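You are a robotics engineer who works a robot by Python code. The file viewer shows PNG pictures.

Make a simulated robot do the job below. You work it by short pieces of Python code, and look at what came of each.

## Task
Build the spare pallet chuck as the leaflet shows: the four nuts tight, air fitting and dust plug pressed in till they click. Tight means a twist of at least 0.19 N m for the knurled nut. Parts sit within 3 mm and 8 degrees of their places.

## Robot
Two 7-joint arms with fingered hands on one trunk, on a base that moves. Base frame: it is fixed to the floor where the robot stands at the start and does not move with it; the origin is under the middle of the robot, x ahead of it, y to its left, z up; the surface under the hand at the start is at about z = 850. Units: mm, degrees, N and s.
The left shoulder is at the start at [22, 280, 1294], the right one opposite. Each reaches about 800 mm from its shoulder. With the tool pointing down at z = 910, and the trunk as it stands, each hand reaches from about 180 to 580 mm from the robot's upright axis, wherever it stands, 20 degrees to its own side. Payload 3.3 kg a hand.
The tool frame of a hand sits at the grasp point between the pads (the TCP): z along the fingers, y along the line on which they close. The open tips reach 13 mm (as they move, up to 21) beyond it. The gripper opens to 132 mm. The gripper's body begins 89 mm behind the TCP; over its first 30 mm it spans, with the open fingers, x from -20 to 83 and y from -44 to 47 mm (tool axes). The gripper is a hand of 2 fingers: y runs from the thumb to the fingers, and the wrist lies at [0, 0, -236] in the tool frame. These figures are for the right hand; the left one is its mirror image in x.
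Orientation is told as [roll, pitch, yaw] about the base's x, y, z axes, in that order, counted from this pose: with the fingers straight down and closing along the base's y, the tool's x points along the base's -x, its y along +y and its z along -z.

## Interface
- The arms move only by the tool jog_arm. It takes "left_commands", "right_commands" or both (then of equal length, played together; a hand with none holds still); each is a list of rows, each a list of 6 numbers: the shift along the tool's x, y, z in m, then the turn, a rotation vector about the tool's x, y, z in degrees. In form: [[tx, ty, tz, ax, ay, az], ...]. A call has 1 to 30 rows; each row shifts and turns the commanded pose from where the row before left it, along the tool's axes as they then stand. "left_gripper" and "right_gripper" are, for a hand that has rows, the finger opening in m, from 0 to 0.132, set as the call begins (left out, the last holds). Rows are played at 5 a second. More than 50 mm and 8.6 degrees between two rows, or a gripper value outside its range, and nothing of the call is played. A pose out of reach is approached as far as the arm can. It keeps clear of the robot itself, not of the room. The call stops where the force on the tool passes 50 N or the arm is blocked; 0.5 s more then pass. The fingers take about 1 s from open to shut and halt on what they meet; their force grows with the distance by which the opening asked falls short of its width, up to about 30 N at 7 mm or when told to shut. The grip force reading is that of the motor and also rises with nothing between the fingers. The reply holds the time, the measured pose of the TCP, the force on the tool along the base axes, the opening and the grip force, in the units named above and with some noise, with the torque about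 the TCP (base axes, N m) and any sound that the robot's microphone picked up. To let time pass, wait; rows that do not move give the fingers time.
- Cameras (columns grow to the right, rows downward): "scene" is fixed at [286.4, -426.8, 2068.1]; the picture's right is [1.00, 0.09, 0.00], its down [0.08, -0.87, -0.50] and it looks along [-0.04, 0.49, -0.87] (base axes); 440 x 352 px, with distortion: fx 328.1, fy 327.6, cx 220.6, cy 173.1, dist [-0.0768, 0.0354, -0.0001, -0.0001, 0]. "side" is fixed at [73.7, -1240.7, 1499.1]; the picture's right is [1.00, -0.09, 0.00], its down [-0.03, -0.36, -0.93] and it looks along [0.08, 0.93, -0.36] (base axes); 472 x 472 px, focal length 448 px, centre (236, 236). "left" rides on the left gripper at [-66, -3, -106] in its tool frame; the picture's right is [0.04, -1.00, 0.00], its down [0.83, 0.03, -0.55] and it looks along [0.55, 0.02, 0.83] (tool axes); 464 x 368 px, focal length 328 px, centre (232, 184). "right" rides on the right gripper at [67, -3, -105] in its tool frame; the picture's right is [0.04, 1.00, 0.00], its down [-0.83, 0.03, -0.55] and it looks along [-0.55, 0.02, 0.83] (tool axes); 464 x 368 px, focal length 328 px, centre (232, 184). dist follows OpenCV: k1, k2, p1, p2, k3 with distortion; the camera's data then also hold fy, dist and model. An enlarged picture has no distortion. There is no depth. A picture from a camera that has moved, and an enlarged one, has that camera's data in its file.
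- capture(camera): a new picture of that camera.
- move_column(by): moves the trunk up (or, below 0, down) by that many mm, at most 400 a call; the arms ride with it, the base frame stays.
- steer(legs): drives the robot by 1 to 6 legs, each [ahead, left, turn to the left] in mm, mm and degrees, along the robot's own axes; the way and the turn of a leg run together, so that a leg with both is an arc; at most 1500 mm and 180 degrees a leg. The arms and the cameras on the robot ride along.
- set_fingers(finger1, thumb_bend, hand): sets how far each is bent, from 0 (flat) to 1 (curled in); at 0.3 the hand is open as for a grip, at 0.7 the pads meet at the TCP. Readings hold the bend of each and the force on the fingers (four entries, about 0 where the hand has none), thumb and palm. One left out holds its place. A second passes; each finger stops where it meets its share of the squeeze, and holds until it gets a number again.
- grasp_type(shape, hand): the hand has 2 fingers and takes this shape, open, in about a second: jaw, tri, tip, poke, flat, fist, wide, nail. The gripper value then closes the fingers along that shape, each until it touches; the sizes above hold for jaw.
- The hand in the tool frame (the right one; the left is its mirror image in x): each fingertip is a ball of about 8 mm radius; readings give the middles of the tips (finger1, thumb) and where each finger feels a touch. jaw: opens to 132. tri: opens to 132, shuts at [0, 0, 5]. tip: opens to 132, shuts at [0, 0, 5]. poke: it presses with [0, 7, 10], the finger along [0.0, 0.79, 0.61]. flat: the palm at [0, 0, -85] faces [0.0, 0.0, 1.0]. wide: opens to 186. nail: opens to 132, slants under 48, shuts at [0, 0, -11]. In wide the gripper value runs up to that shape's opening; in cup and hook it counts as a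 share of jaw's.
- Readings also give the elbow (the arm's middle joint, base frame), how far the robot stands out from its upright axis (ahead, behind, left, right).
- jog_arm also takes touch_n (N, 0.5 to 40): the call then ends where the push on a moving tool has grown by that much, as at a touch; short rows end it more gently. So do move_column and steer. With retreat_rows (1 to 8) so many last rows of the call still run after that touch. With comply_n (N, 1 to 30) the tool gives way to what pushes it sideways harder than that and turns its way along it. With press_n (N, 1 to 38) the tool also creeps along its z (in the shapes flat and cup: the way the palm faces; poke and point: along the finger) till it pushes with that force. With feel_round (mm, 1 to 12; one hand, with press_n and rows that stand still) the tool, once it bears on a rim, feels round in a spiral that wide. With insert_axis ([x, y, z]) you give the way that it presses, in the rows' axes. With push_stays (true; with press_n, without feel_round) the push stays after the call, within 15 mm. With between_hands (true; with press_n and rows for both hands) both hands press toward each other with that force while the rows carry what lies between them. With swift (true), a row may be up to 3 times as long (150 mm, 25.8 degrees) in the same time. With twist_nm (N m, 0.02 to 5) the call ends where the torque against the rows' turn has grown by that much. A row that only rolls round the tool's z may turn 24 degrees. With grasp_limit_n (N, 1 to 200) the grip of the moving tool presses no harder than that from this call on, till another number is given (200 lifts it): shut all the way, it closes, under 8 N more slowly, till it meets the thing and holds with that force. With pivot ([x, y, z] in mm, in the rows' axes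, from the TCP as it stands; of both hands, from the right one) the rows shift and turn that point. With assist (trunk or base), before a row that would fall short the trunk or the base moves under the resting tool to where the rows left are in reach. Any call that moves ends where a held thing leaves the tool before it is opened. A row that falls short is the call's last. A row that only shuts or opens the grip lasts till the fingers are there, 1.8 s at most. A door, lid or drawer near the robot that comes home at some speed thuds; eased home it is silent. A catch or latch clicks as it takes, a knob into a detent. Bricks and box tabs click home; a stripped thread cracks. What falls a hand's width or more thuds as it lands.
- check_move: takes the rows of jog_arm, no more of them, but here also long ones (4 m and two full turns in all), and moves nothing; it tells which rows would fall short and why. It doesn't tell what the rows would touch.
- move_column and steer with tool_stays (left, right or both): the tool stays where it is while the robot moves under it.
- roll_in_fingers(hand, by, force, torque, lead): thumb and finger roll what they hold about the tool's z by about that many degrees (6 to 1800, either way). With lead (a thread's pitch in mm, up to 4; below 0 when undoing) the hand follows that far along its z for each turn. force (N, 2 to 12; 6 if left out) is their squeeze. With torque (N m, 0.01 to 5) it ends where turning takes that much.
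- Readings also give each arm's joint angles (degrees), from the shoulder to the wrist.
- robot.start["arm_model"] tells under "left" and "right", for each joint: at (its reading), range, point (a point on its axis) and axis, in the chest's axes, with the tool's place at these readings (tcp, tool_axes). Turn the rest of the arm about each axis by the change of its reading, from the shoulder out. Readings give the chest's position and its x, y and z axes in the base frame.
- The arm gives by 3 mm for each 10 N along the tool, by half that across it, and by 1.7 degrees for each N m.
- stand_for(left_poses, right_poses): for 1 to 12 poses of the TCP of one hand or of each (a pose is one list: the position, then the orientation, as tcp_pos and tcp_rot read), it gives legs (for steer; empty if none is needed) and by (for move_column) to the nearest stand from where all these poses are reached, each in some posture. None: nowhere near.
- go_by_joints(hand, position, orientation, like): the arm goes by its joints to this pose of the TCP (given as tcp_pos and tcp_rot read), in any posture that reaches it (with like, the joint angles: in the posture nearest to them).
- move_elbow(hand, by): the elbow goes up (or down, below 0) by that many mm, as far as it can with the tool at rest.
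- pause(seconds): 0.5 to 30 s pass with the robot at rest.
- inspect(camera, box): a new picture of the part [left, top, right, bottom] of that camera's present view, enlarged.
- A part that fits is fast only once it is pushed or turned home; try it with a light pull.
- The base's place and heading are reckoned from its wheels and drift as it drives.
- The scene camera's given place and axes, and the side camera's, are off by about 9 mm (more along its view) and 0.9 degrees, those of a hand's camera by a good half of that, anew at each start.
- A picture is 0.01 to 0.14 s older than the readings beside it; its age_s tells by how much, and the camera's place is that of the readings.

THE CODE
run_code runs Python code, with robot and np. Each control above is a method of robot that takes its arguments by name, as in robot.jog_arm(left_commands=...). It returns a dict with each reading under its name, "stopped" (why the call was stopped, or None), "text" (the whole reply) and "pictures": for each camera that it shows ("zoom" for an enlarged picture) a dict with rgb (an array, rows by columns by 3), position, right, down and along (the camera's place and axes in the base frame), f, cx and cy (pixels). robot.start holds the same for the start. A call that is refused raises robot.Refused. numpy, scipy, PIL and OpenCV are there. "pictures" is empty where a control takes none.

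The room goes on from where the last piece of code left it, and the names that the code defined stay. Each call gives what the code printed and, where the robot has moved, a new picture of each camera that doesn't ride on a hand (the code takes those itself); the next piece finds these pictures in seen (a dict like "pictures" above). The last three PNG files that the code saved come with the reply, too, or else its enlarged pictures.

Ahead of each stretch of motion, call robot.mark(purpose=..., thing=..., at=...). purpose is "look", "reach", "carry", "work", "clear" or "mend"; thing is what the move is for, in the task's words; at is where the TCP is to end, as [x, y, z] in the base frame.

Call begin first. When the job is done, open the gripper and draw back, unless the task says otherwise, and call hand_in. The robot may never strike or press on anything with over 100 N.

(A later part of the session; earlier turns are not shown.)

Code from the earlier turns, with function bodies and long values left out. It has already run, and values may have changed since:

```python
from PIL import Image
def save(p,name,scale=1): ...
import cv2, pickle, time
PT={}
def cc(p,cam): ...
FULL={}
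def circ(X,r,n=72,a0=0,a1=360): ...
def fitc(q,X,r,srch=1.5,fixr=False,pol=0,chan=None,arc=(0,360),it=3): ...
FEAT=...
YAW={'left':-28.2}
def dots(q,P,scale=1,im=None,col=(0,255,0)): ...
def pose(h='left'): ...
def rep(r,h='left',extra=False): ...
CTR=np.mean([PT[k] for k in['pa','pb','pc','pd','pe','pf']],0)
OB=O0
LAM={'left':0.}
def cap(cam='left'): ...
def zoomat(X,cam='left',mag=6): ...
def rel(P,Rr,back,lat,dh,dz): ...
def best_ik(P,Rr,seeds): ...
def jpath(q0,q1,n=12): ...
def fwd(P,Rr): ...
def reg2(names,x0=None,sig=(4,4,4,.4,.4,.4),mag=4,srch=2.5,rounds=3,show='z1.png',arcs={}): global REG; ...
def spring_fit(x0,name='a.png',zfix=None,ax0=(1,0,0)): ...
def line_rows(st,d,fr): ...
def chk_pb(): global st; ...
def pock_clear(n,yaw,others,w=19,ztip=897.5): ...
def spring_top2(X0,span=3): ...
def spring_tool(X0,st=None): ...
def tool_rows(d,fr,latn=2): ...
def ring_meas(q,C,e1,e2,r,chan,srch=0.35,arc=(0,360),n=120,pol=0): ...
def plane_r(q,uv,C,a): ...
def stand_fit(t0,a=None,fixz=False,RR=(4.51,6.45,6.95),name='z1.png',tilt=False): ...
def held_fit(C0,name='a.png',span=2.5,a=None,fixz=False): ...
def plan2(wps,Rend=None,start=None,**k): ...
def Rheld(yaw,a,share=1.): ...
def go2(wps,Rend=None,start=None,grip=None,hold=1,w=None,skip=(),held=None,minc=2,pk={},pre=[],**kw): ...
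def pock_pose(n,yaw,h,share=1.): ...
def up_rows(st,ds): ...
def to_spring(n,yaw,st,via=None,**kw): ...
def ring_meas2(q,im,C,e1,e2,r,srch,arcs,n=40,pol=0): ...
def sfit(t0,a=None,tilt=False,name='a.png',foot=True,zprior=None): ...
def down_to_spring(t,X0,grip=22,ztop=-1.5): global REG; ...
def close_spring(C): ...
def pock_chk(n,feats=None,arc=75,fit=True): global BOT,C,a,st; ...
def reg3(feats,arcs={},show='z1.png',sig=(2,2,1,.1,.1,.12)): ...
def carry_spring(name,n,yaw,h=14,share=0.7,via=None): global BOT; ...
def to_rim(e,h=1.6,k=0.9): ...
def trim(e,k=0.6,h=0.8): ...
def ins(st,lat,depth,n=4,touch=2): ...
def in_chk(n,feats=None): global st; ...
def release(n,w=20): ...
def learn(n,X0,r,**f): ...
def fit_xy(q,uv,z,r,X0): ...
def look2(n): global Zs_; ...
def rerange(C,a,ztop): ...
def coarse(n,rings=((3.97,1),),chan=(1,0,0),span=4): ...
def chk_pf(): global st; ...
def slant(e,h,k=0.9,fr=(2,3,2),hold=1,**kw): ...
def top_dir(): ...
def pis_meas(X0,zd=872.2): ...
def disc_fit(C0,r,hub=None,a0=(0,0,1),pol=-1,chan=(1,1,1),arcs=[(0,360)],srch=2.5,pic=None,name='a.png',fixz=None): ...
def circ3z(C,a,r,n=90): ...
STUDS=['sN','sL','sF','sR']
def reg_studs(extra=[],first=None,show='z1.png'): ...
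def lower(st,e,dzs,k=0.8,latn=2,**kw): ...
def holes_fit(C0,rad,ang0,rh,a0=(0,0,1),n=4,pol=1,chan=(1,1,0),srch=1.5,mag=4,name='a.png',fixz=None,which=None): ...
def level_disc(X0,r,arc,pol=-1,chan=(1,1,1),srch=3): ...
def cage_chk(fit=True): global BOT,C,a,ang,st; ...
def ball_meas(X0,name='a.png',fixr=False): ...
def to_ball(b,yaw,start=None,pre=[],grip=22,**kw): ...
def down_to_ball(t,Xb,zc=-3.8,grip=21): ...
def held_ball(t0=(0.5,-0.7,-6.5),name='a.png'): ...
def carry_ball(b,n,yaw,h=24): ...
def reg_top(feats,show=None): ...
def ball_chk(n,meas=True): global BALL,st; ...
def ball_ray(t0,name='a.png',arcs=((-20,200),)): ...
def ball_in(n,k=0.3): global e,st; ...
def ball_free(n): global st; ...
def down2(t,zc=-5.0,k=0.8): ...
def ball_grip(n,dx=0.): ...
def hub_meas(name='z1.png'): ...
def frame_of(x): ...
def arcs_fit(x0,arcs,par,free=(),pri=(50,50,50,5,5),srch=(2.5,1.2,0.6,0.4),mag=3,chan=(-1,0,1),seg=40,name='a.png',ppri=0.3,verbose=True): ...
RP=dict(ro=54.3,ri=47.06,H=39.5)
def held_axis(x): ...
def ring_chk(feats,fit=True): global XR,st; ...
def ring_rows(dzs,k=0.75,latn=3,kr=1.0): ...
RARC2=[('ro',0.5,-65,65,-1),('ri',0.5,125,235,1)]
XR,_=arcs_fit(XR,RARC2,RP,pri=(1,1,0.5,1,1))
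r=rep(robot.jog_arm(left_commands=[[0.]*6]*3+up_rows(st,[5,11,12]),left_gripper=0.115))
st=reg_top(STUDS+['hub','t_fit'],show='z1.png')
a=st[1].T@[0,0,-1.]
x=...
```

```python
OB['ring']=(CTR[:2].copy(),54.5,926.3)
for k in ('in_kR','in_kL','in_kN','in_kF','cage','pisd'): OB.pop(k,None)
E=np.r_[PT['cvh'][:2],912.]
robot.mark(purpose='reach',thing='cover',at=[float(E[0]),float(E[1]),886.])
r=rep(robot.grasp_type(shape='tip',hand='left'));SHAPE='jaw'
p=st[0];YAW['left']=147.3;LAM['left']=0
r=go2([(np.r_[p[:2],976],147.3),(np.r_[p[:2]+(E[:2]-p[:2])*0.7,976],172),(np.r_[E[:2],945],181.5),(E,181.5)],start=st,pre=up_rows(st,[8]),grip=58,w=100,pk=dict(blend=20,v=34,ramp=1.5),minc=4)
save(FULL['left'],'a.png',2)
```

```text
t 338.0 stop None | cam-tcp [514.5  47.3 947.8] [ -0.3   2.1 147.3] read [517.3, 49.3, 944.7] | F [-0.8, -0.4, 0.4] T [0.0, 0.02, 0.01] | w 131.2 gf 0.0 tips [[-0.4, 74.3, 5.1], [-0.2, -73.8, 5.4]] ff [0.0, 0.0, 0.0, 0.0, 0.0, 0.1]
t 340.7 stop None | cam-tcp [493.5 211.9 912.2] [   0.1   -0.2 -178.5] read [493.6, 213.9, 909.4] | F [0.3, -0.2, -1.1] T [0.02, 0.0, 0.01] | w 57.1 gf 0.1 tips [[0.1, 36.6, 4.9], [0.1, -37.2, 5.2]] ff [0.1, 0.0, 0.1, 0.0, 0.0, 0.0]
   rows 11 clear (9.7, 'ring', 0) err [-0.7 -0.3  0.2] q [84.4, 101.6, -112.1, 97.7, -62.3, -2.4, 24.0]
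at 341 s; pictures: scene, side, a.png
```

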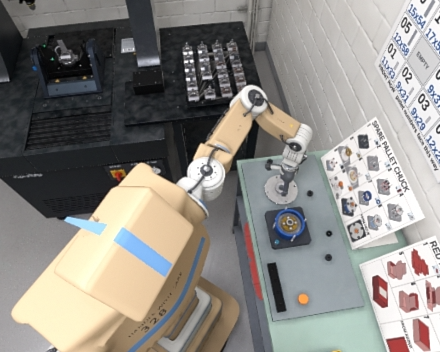

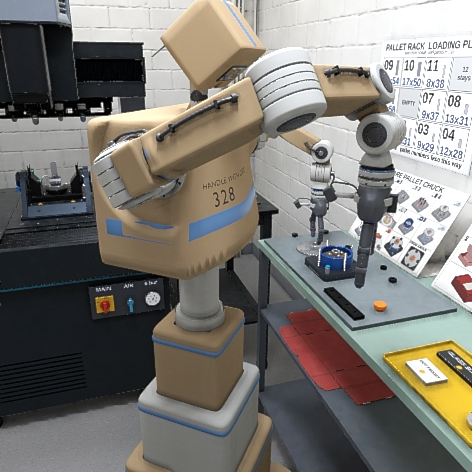

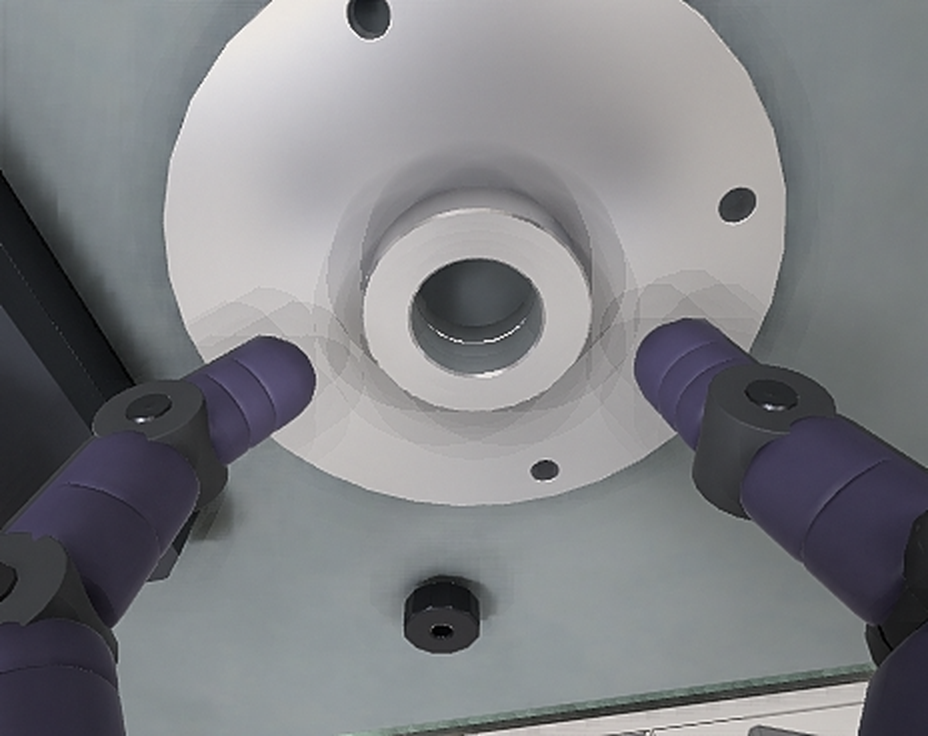

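```python
p,R_=pose();t=R_.T@(np.r_[PT['cvh'][:2],872.2]-p);a=R_.T@[0,0,-1.];print(t)
Cc,ac,ang=holes_fit(t,58,-17,3.9,a0=a,chan=(1,1,1),srch=2.0,which=[0,2,3])
Cc,ac,ang=holes_fit(Cc,58,ang,3.9,a0=ac,chan=(1,1,1),srch=0.8,which=[0,2,3],mag=6)
x,par=arcs_fit(np.r_[Cc,np.degrees(ac[:2])],[('R',0.4,-40,40,-1),('R',0.4,95,135,-1),('R',0.4,225,265,-1),('rb','h',110,250,1),('rh','h',-70,70,-1)],dict(R=67,rb=13.6,rh=22,h=-14),free=('R','rb','rh','h'),pri=(.05,.05,.05,.05,.05),chan=(1,1,1),name='z1.png',ppri=0.01,srch=(1.5,.8,.5))
save(zoomat(PT['cvh'],'left',3.5),'z2.png',2)
```

```text
[ 0.8875305  -0.33351168 40.02380907]
  centre in tool [ 0.77 -1.6  38.47] tilt [-0.07  0.46] ang -17.16 rh 3.83 med 0.032 [0, 2, 3]
  centre in tool [ 0.8  -1.59 38.62] tilt [0.   0.25] ang -17.17 rh 3.84 med 0.039 [0, 2, 3]
  fit [ 0.81 -1.59 38.62  0.16 -0.02] {'R': 67.73, 'rb': 14.29, 'rh': 23.31, 'h': -13.95} med 0.038 n 248
at 341 s; pictures: a.png, z1.png, z2.png
```

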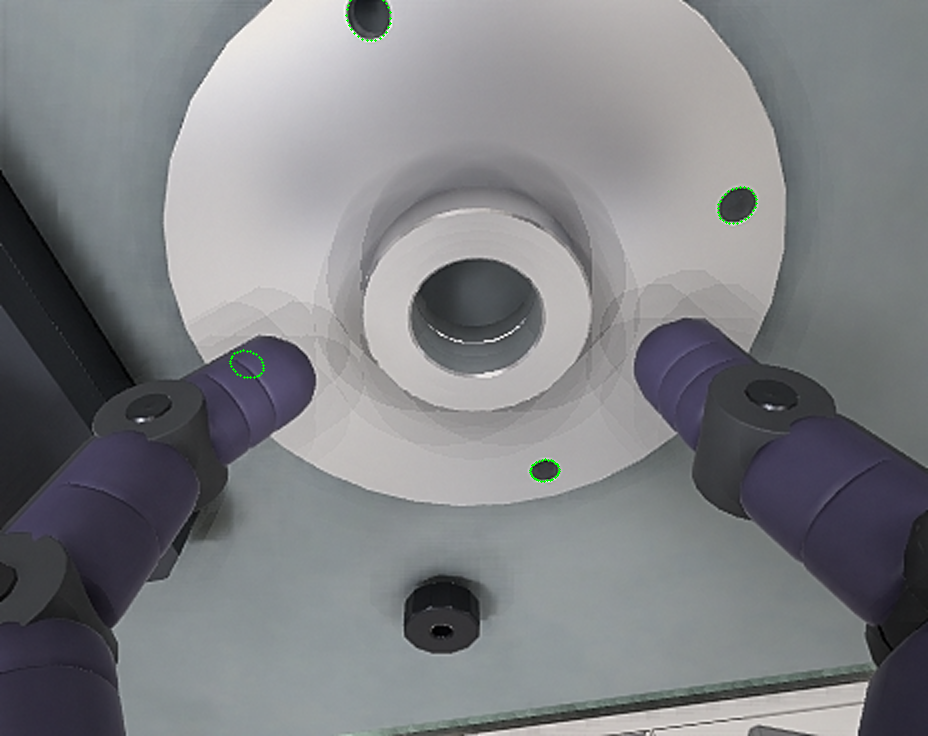

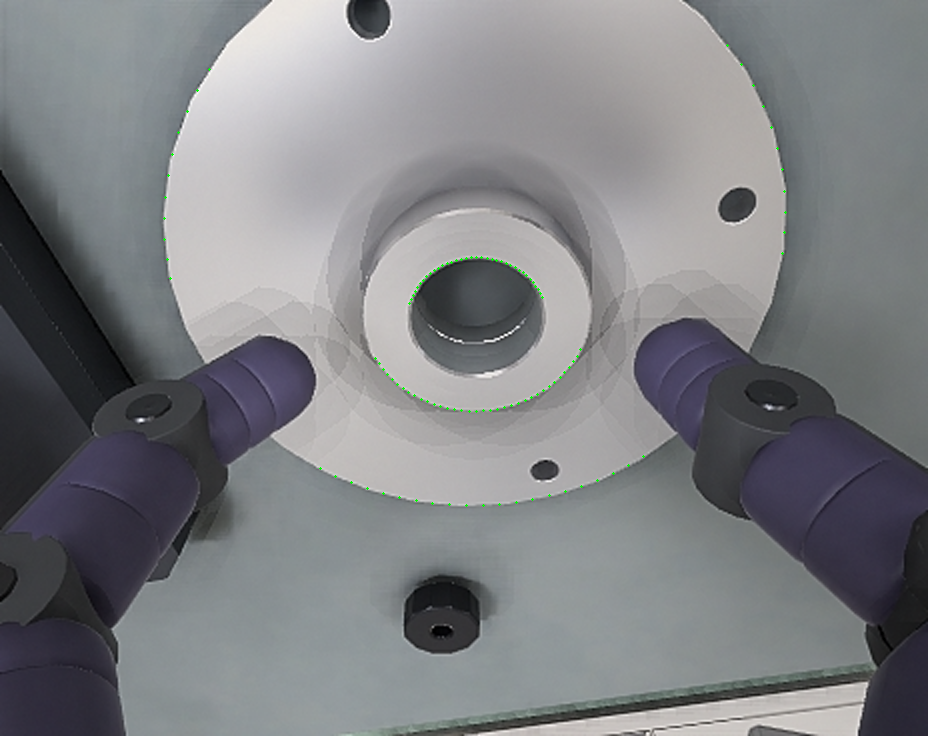

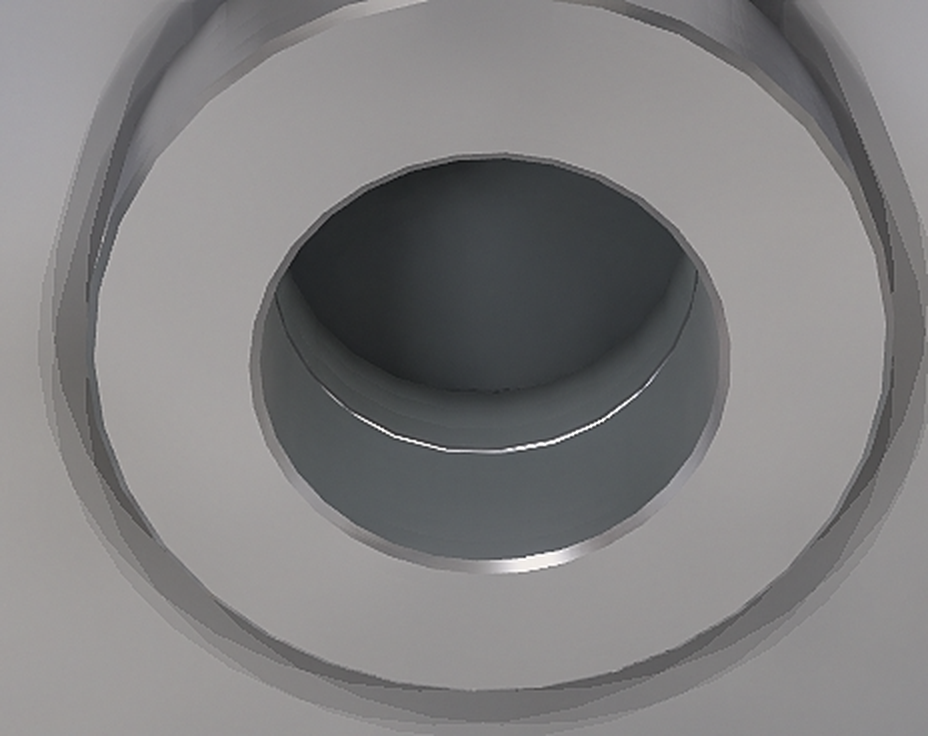

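```python
r=rep(robot.jog_arm(left_commands=tool_rows([0.5*(Cc[0]-0.4),0.55*(Cc[1]+0.3),Cc[2]-14.8],[1.5,2,1.5,0.6],3)+[[0.]*6]))
Cc,ac,ang=holes_fit([0.5,-0.5,14.8],58,ang,3.84,a0=ac,chan=(1,1,1),srch=2.5,which=[0,2,3])
Cc,ac,ang=holes_fit(Cc,58,ang,3.84,a0=ac,chan=(1,1,1),srch=0.8,which=[0,2,3],mag=6)
```

```text
t 342.0 stop None | cam-tcp [493.5 214.  888.4] [   0.2   -0.3 -178.5] read [494.9, 215.3, 886.8] | F [0.2, -1.2, -0.6] T [-0.01, -0.01, -0.01] | w 57.1 gf 0.0 tips [[0.1, 36.6, 4.9], [0.3, -38.0, 4.4]] ff [0.1, 0.0, 0.0, 0.0, 0.0, 0.0]
  centre in tool [-0.73 -0.39 15.44] tilt [-0.15  0.71] ang -17.14 rh 3.84 med 0.038 [0, 2, 3]
  centre in tool [-0.64 -0.37 15.75] tilt [0.02 0.32] ang -17.19 rh 3.84 med 0.041 [0, 2, 3]
at 342 s; pictures: scene, side, a.png
```

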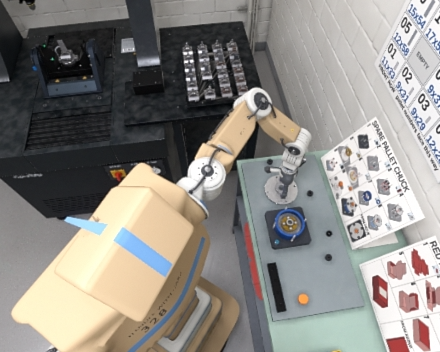

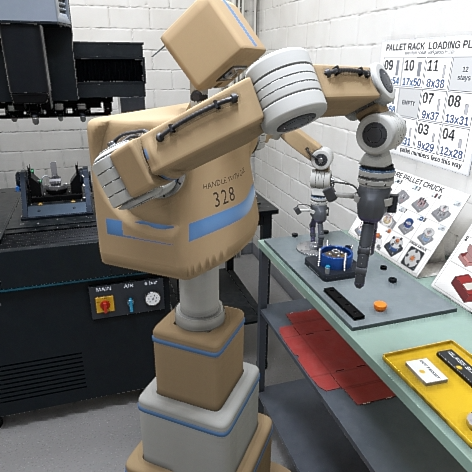

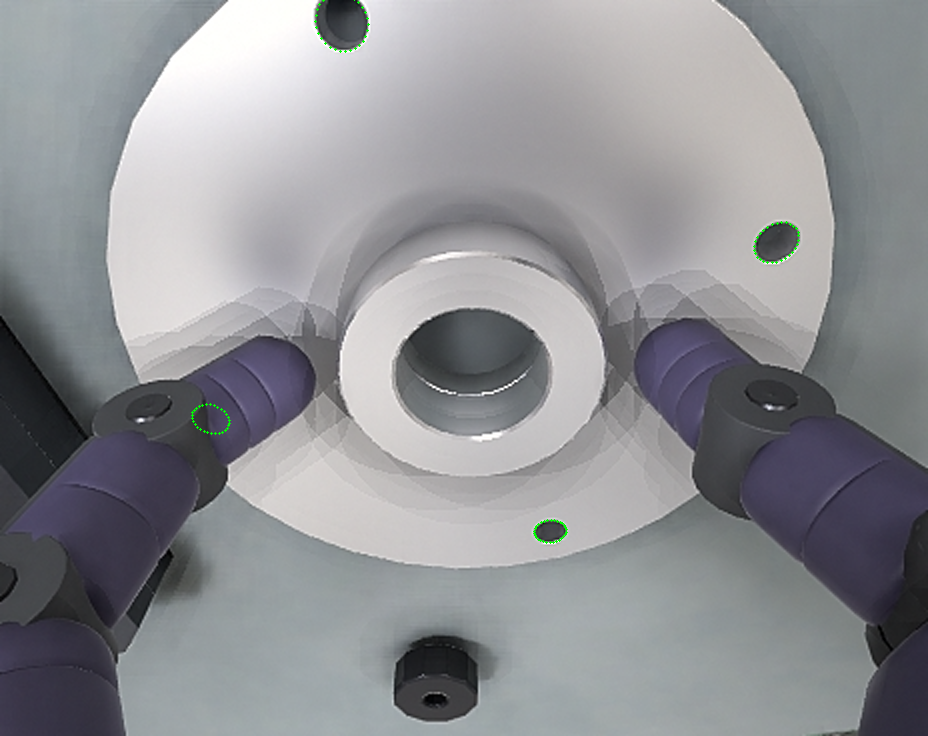

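```python
r=rep(robot.jog_arm(left_commands=tool_rows([-0.4,0,1.6],[1,1],2)+[[0.]*6],touch_n=2))
r=rep(robot.jog_arm(left_commands=[[0.]*6]*3,left_gripper=0.0,grasp_limit_n=18))
Cc,ac,ang=holes_fit([0.3,-0.4,14.2],58,ang,3.84,a0=ac,chan=(1,1,1),srch=2.0,which=[0,2,3],mag=5,name='z1.png')
ff=r['left_finger forces']
if min(ff[0],ff[4])>8:
    robot.mark(purpose='carry',thing='cover',at=[float(CTR[0]),float(CTR[1]),948.])
    r=rep(robot.jog_arm(left_commands=up_rows(pose(),[2,3.5,4.5])+[[0.]*6]*3))
    Cc,ac,ang=holes_fit(Cc,58,ang,3.84,a0=ac,chan=(1,1,1),srch=2.0,which=[0,2,3],mag=5)
```

```text
t 342.9 stop None | cam-tcp [494.  213.8 886.9] [   0.2   -0.2 -178.5] read [494.8, 216.3, 884.6] | F [-0.1, 0.2, 0.7] T [0.0, -0.04, 0.01] | w 57.1 gf 0.0 tips [[0.1, 36.6, 4.9], [0.3, -38.0, 4.4]] ff [0.0, 0.0, 0.0, 0.0, 0.1, 0.0]
t 344.4 stop None | cam-tcp [493.9 213.9 886.5] [   0.3   -0.2 -178.5] read [494.6, 216.4, 884.2] | F [0.7, 0.4, 0.4] T [-0.02, 0.0, 0.02] | w 40.9 gf 18.0 tips [[-0.4, 28.7, 5.3], [0.3, -27.4, 4.3]] ff [16.6, 0.1, 0.0, 0.1, 16.4, 0.1]
   >> left_mean force: [-0.13, 0.08, 0.02]
   >> left_touch: [[-0.7, 24.2, 4.4], [-0.5, -21.3, 3.7]]
  centre in tool [-0.55  0.39 13.65] tilt [-0.08  0.38] ang -17.13 rh 3.83 med 0.039 [0, 2, 3]
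t 345.7 stop None | cam-tcp [493.  214.7 898.7] [   0.1   -0.2 -178.6] read [493.7, 215.8, 894.4] | F [0.4, -0.6, -9.9] T [0.02, 0.0, 0.0] | w 40.9 gf 17.7 tips [[-0.4, 28.7, 5.3], [0.3, -27.4, 4.3]] ff [16.1, 0.0, 0.0, 0.1, 15.8, 0.0]
   >> left_mean force: [-0.11, -0.25, -9.66]
   >> left_touch: [[-0.7, 24.9, 5.3], [0.1, -21.8, 4.1]]
  centre in tool [-0.34  0.36 14.67] tilt [ 1.21 -0.26] ang -17.00 rh 3.83 med 0.036 [0, 2, 3]
at 346 s; pictures: scene, side, z1.png, a.png
```

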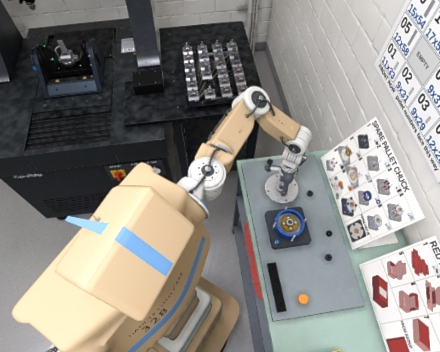

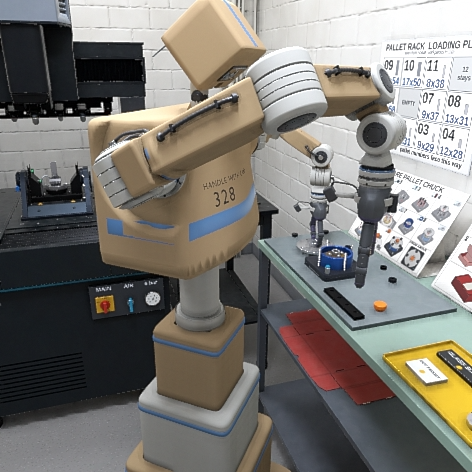

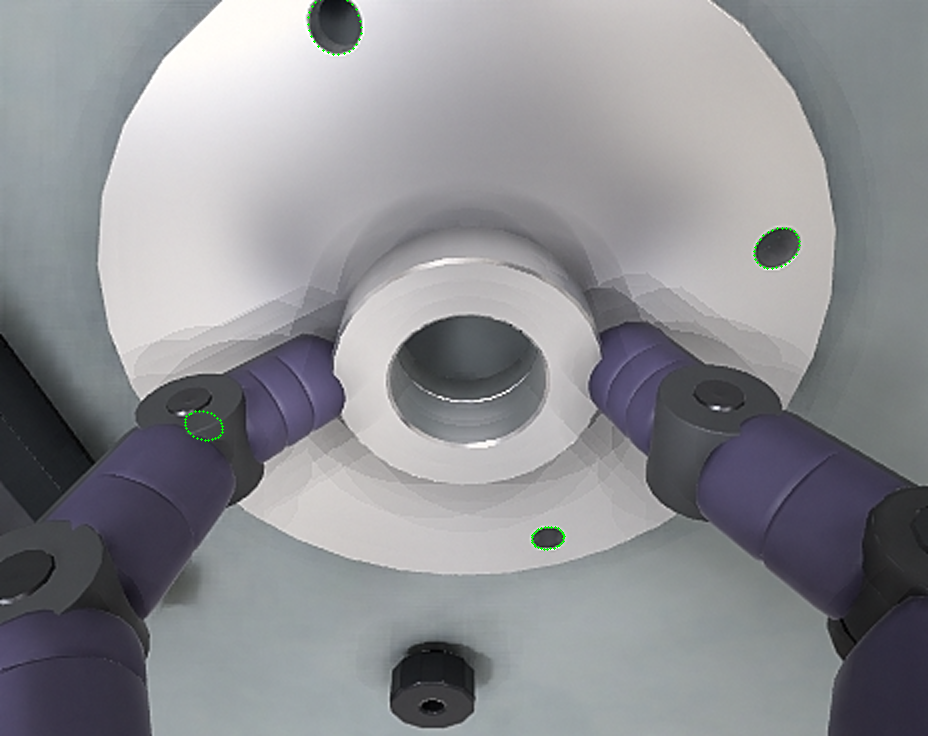

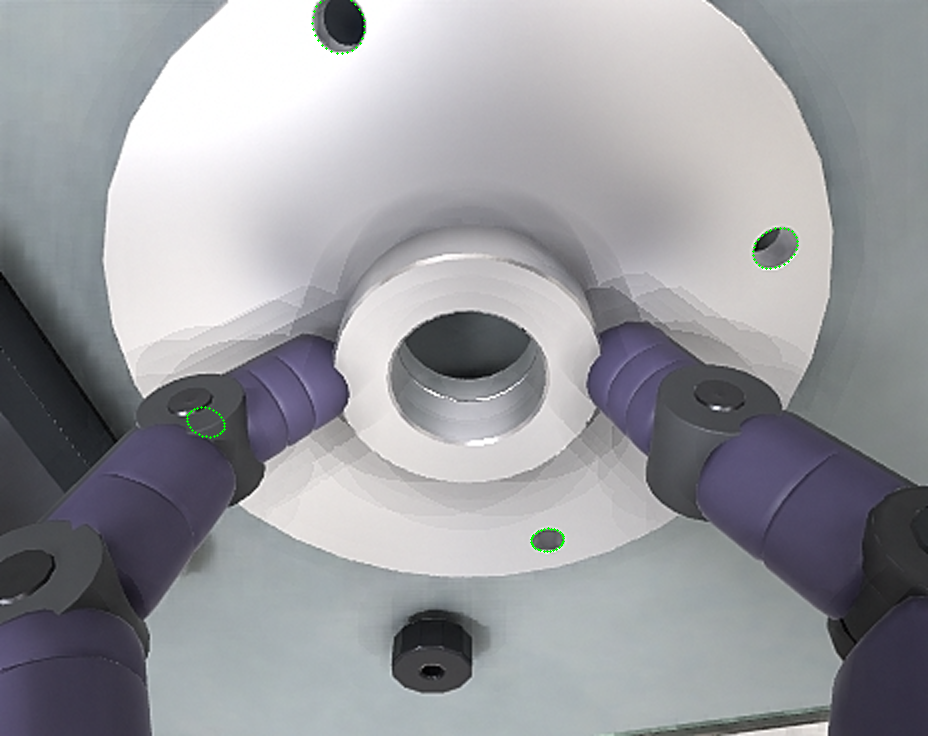

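```python
C_prev=Cc.copy()
r=rep(robot.jog_arm(left_commands=up_rows(pose(),[0.5,0.5,0.5,0.5,0.5]),left_gripper=0.0,grasp_limit_n=28))
Cc,ac,ang=holes_fit(Cc,58,ang,3.84,a0=ac,chan=(1,1,1),srch=1.5,which=[0,2,3],mag=5)
print(Cc-C_prev)
```

```text
t 347.1 stop None | cam-tcp [493.4 214.5 901.1] [   0.1   -0.1 -178.6] read [493.4, 215.0, 898.7] | F [0.1, -0.4, -9.2] T [0.02, -0.03, 0.01] | w 40.8 gf 28.1 tips [[-0.4, 28.7, 5.3], [0.2, -27.6, 3.9]] ff [25.5, 0.0, 0.0, 0.0, 25.5, 0.1]
   >> left_touch: [[-0.7, 24.6, 4.6], [-0.3, -23.0, 4.5]]
  centre in tool [-0.4   0.45 14.54] tilt [ 0.98 -0.28] ang -16.90 rh 3.83 med 0.036 [0, 2, 3]
[-0.05464565  0.08943687 -0.13219518]
at 347 s; pictures: scene, side, a.png
```

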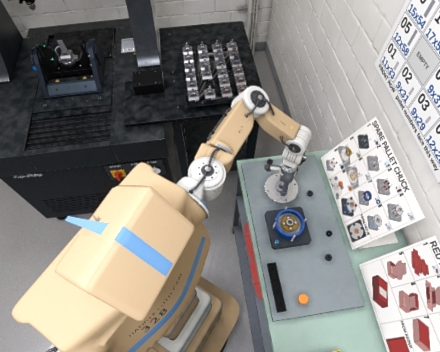

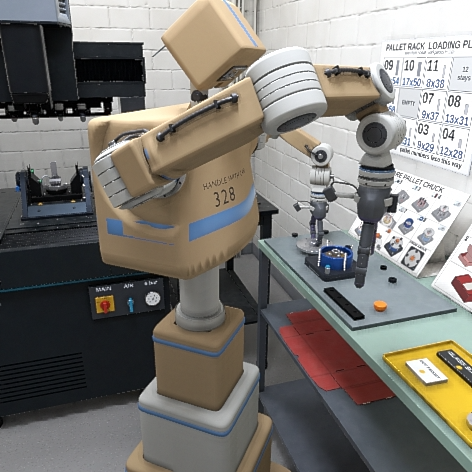

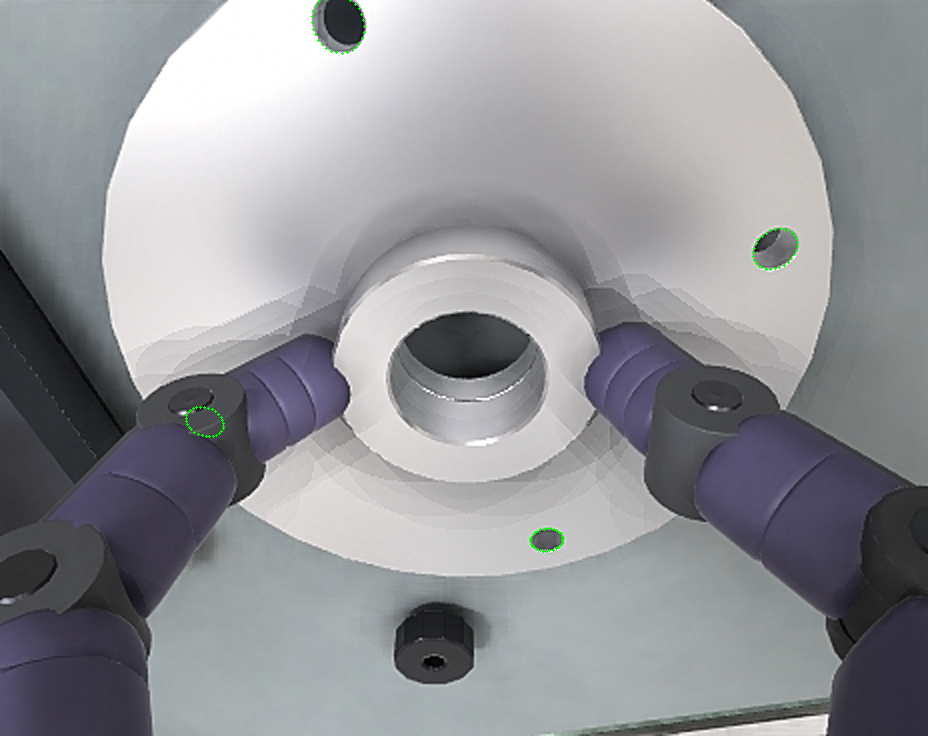

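```python
CARC=[('R',0.4,-40,40,-1),('R',0.4,100,135,-1),('R',0.4,225,260,-1),('rb','h',110,250,1),('rh','h',-60,60,-1)];CP=dict(R=67.73,rb=14.29,rh=23.31,h=-13.95)
x,_=arcs_fit(np.r_[Cc,np.degrees(ac[:2])],CARC,CP,pri=(1,1,1,1,1),chan=(1,1,1),name='z1.png',srch=(0.8,.5,.4))
OB.pop('cov',None);OB.pop('covh',None)
yawc=192.45-180+(ang+180);Rr=Rheld(yawc,ac);B=Cc+ac*8
E=np.r_[CTR[:2]-[0.8,-0.8],946.2+15]-Rr@B;p,R_=pose();print(E,yawc)
r=go2([(np.r_[p[:2]+(E[:2]-p[:2])*0.08,992],180.5),(np.r_[E[:2]+(p[:2]-E[:2])*0.15,992],176.5),(E,yawc)],Rr,held=(68,23.5),w=41,pk=dict(blend=26,v=22,ramp=2.5),minc=6)
Cc,ac,ang=holes_fit(Cc,58,ang,3.84,a0=ac,chan=(1,1,1),srch=1.5,which=[0,2,3],mag=5,pol=0)
cap('side');save(zoomat(np.r_[CTR[:2],935],'side',6),'z2.png',2)
```

```text
fit [-0.28  0.4  14.6   1.15 -0.42] {} med 0.052 n 224
[515.22524422  45.93096012 983.7293092 ] 175.5513511121764
t 351.8 stop None | cam-tcp [515.7  44.3 980. ] [  0.2  -0.9 175.8] read [515.3, 45.9, 977.6] | F [-0.2, -0.1, -9.8] T [0.05, -0.03, -0.01] | w 40.8 gf 28.0 tips [[-0.4, 28.7, 5.3], [0.2, -27.6, 3.9]] ff [25.6, 0.0, 0.1, 0.0, 25.5, 0.0]
   >> left_touch: [[0.3, 23.4, 4.7], [0.1, -21.4, 4.0]]
   rows 15 clear (13.9, 'sN', 13) err [ 0.5 -1.6 -3.7] q [-34.5, 110.7, 10.3, 121.0, -59.4, 2.3, 62.6]
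  centre in tool [-0.2   0.29 15.07] tilt [1.   0.14] ang -16.49 rh 3.84 med 0.046 [0, 2, 3]
at 352 s; pictures: scene, side, z1.png, a.png, z2.png
```

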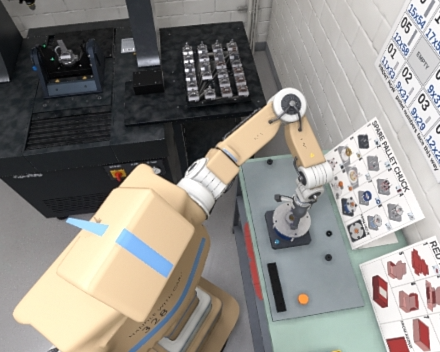

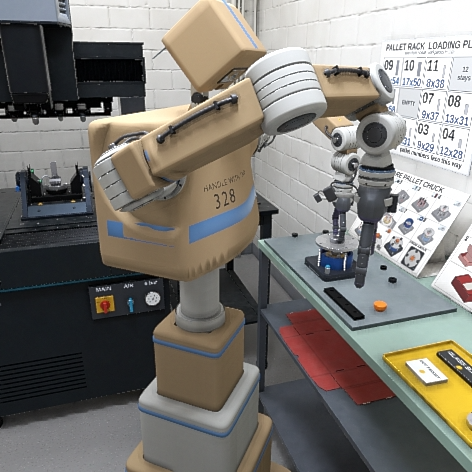

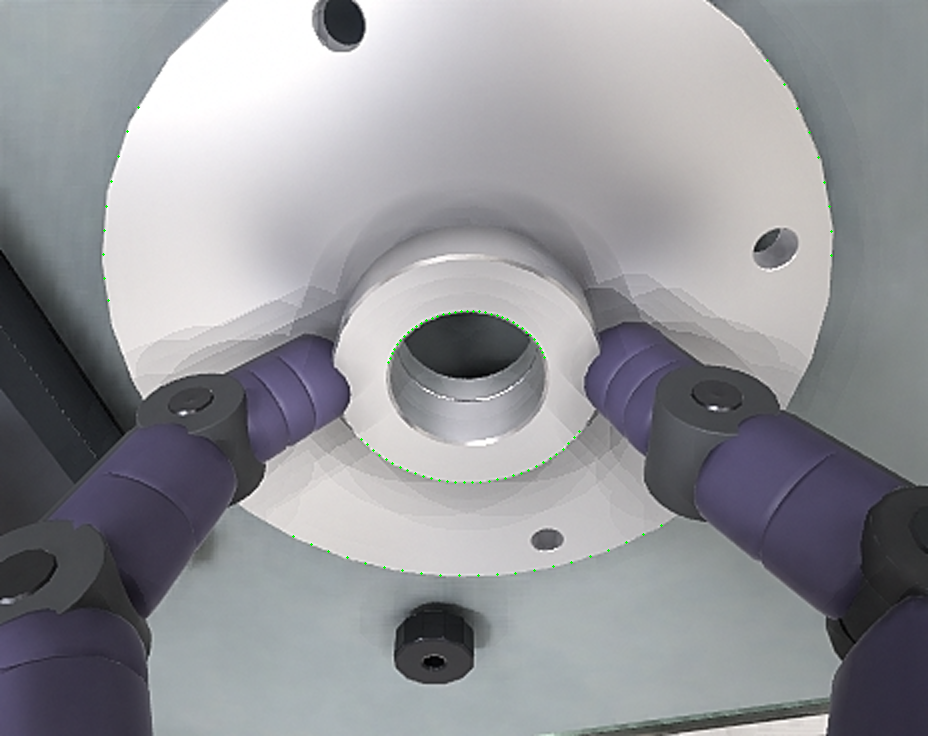

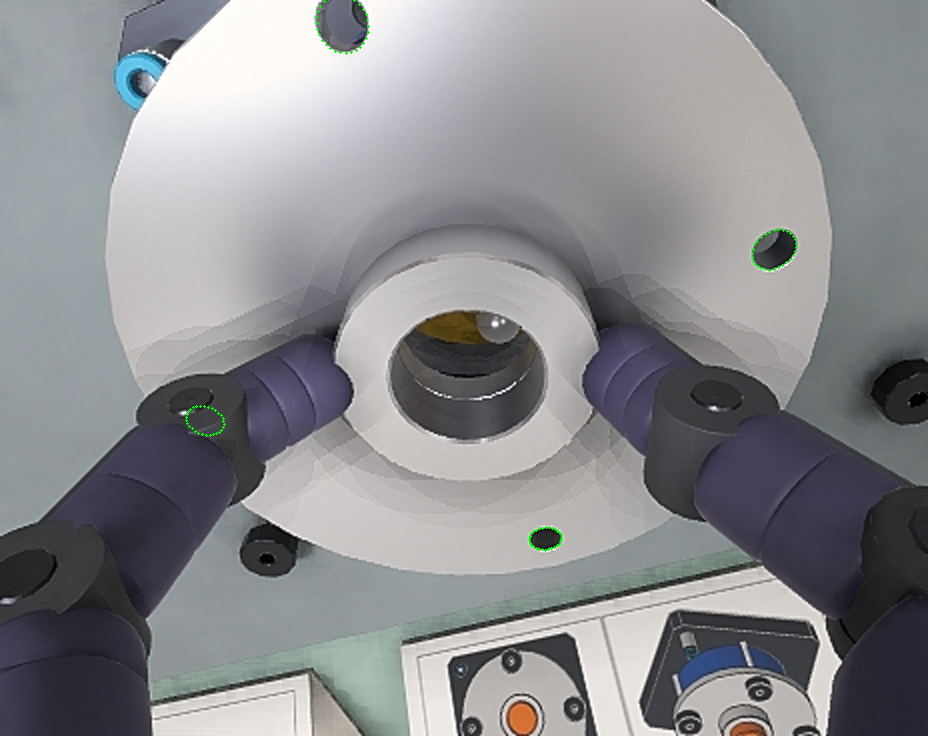

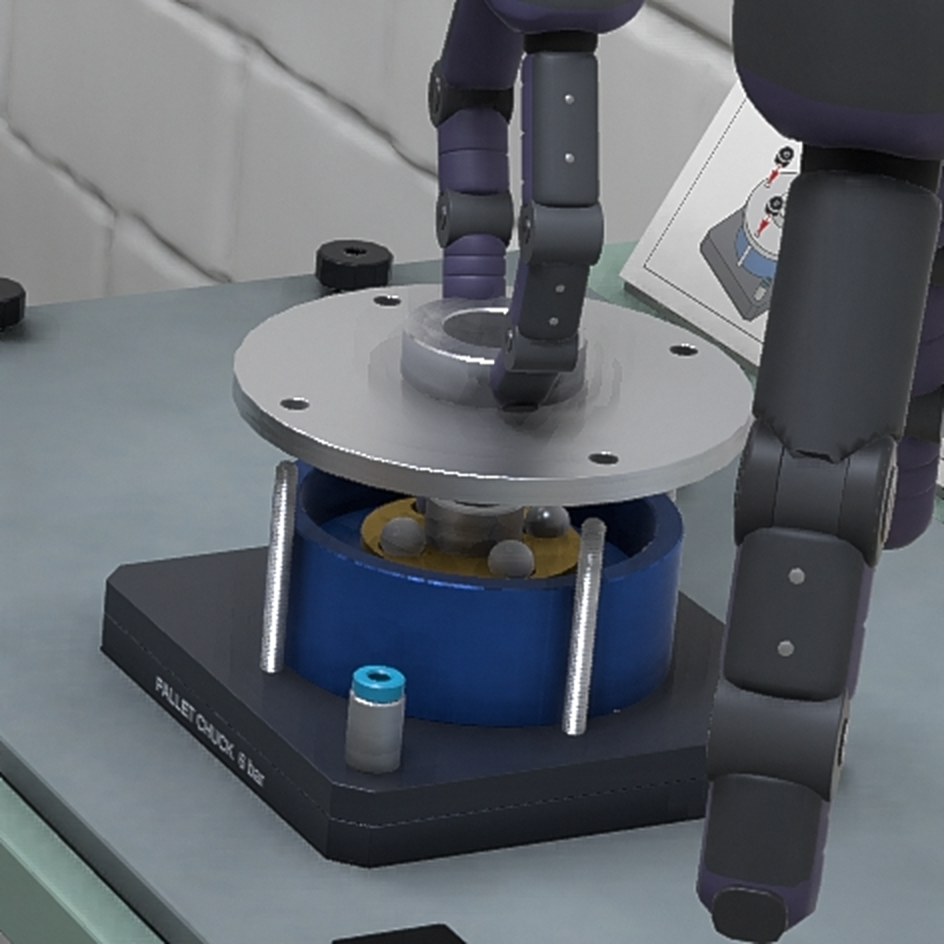

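```python
p,R_=pose()
def hole_pts():
    Rp=frame_of(np.r_[Cc,np.degrees(ac[:2])]);an=np.radians(ang+90*np.arange(4));return Cc+(58*np.c_[np.cos(an),np.sin(an),0*an])@Rp.T
z=zoomat(PT['t_fit'],'left',6);q=cc(z,'left')
X,r_,e_=fitc(q,PT['t_fit']+[-0.8,0.8,0],FEAT['t_fit']['r'],srch=2,pol=-1,chan=(-1,.5,.5),fixr=True,arc=(110,340),it=5);print(X,e_,PT['t_fit']-X)
Image.fromarray(cv2.resize(dots(q,circ(X,r_,60)),None,fx=2,fy=2)).save('z1.png')
H=hole_pts();z=zoomat(p+R_@(H[2]+[1.5,0,0]),'left',6);q=cc(z,'left');d=X-PT['t_fit']
I=dict(q);I['rgb']=np.clip((np.asarray(q['rgb'])/255.)**0.7*255,0,255).astype('uint8')
Image.fromarray(cv2.resize(dots(I,np.vstack([circ(PT['sN']+d,2,24),circ(PT['sN']+d-[0,0,1],3,36)])),None,fx=2,fy=2)).save('a.png')
z=zoomat(p+R_@(H[3]),'left',6);q=cc(z,'left')
Image.fromarray(cv2.resize(dots(q,np.vstack([circ(PT['sL']+d,2,24),circ(PT['sL']+d-[0,0,1],3,36)])),None,fx=2,fy=2)).save('z2.png')
for k,n in zip((2,3,0,1),('sN','sL','sF','sR')): print(n,(p+R_@(H[k]+ac*8)-(PT[n]+d)).round(2))
```

```text
[469.34780936 -25.71653022 911.3       ] 0.014730304795687345 [ 0.15651168 -0.97561203  0.        ]
sN [ 0.24 -1.47 10.71]
sL [ 0.45 -1.75 10.41]
sF [ 0.08 -1.64 10.73]
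sR [ 0.03 -1.51 11.03]
at 352 s; pictures: z1.png, a.png, z2.png
```

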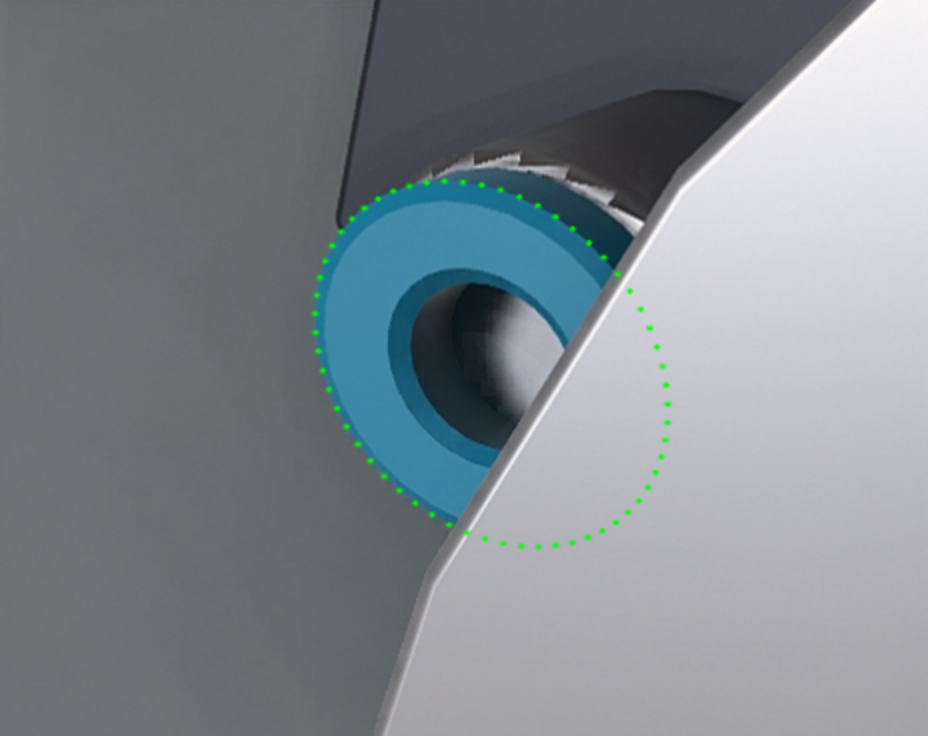

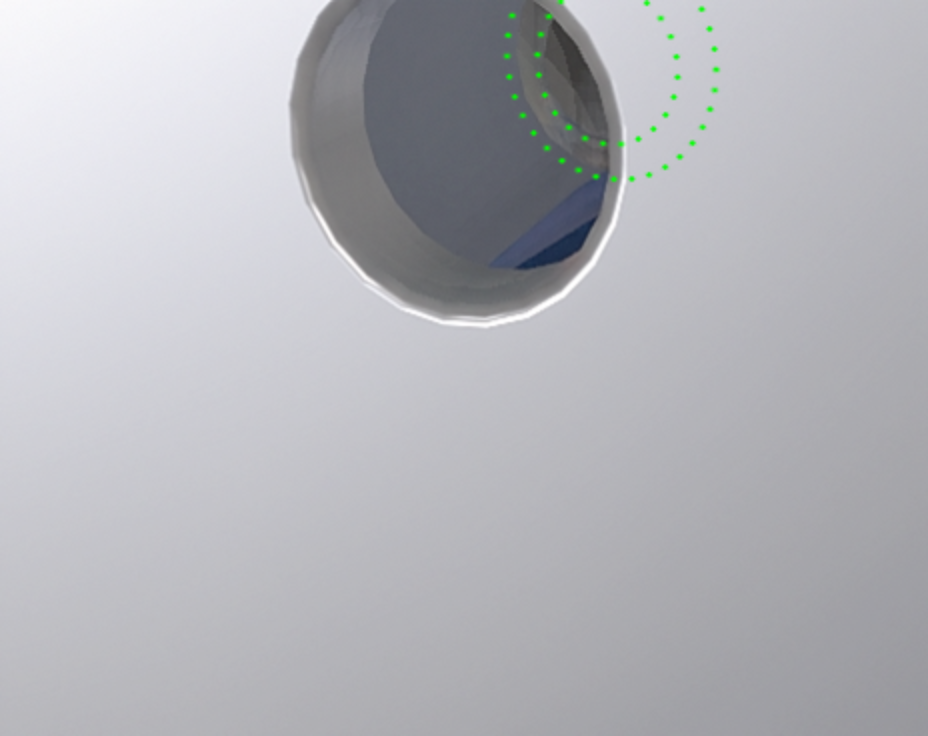

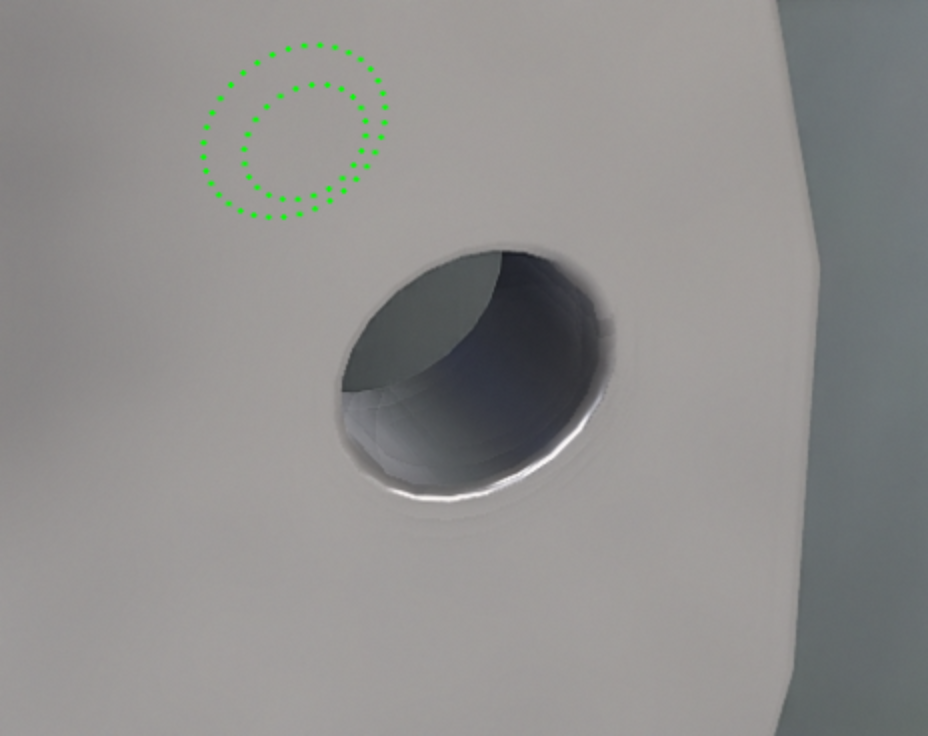

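```python
st=pose();e=np.array([0.3,-1.85,10.7])
def cov_chk(d0=(-0.3,1.2,0),dz=0):
    global Cc,ac,ang,H,st
    p,R_=pose();st=(p,R_)
    Cc,ac,ang=holes_fit(Cc,58,ang,3.84,a0=ac,chan=(1,1,1),srch=1.0,which=[0,2,3],mag=5,pol=0,name='z3.png')
    z=zoomat(PT['t_fit'],'left',6);q=cc(z,'left')
    X,r_,e_=fitc(q,PT['t_fit']+d0,FEAT['t_fit']['r'],srch=2,pol=-1,chan=(-1,.5,.5),fixr=True,arc=(110,340),it=5);d=X-PT['t_fit'];print('  plate shift',d.round(2),round(e_,3))
    im1=dots(q,circ(X,r_,60))
    H=hole_pts();z=zoomat(p+R_@(H[2]+[1.5,0,0]),'left',6);q=cc(z,'left')
    I=dict(q);I['rgb']=np.clip((np.asarray(q['rgb'])/255.)**0.7*255,0,255).astype('uint8')
    Image.fromarray(cv2.resize(dots(I,np.vstack([circ(PT['sN']+d,2,24),circ(PT['sN']+d-[0,0,1],3,36)]))[:220,100:380],None,fx=3.3,fy=3.3,interpolation=cv2.INTER_CUBIC)).save('a.png')
    Image.fromarray(im1).save('z1.png');E=[]
    for k,n in zip((2,3,0,1),('sN','sL','sF','sR')): E.append(p+R_@(H[k]+ac*8)-(PT[n]+d));print(' ',n,E[-1].round(2))
    cap('side');z2=zoomat(np.r_[CTR[:2],935],'side',6);save(z2,'z2.png',2)
    return np.mean(E,0),d
r=slant(e,2.6,0.55,fr=(2,3,2))
e,d=cov_chk()
```

```text
t 352.7 stop None | cam-tcp [514.7  46.  972.4] [  0.2  -0.8 175.9] read [515.4, 47.9, 969.7] | F [0.3, 0.6, -10.4] T [-0.01, 0.02, -0.02] | w 40.8 gf 28.2 tips [[-0.4, 28.7, 5.3], [0.2, -27.6, 3.9]] ff [25.7, 0.1, 0.0, 0.0, 25.6, 0.1]
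   >> left_touch: [[0.0, 24.3, 4.7], [-0.1, -21.8, 4.4]]
  centre in tool [-0.02  0.28 15.18] tilt [1.71 0.  ] ang -16.51 rh 3.84 med 0.039 [0, 2, 3]
  plate shift [-0.46  1.18  0.  ] 0.015
  sN [-0.15 -0.16  2.21]
  sL [-0.07 -0.37  2.54]
  sF [-0.36 -0.13  3.81]
  sR [-0.29 -0.08  3.49]
at 353 s; pictures: scene, side, a.png, z1.png, z2.png
```

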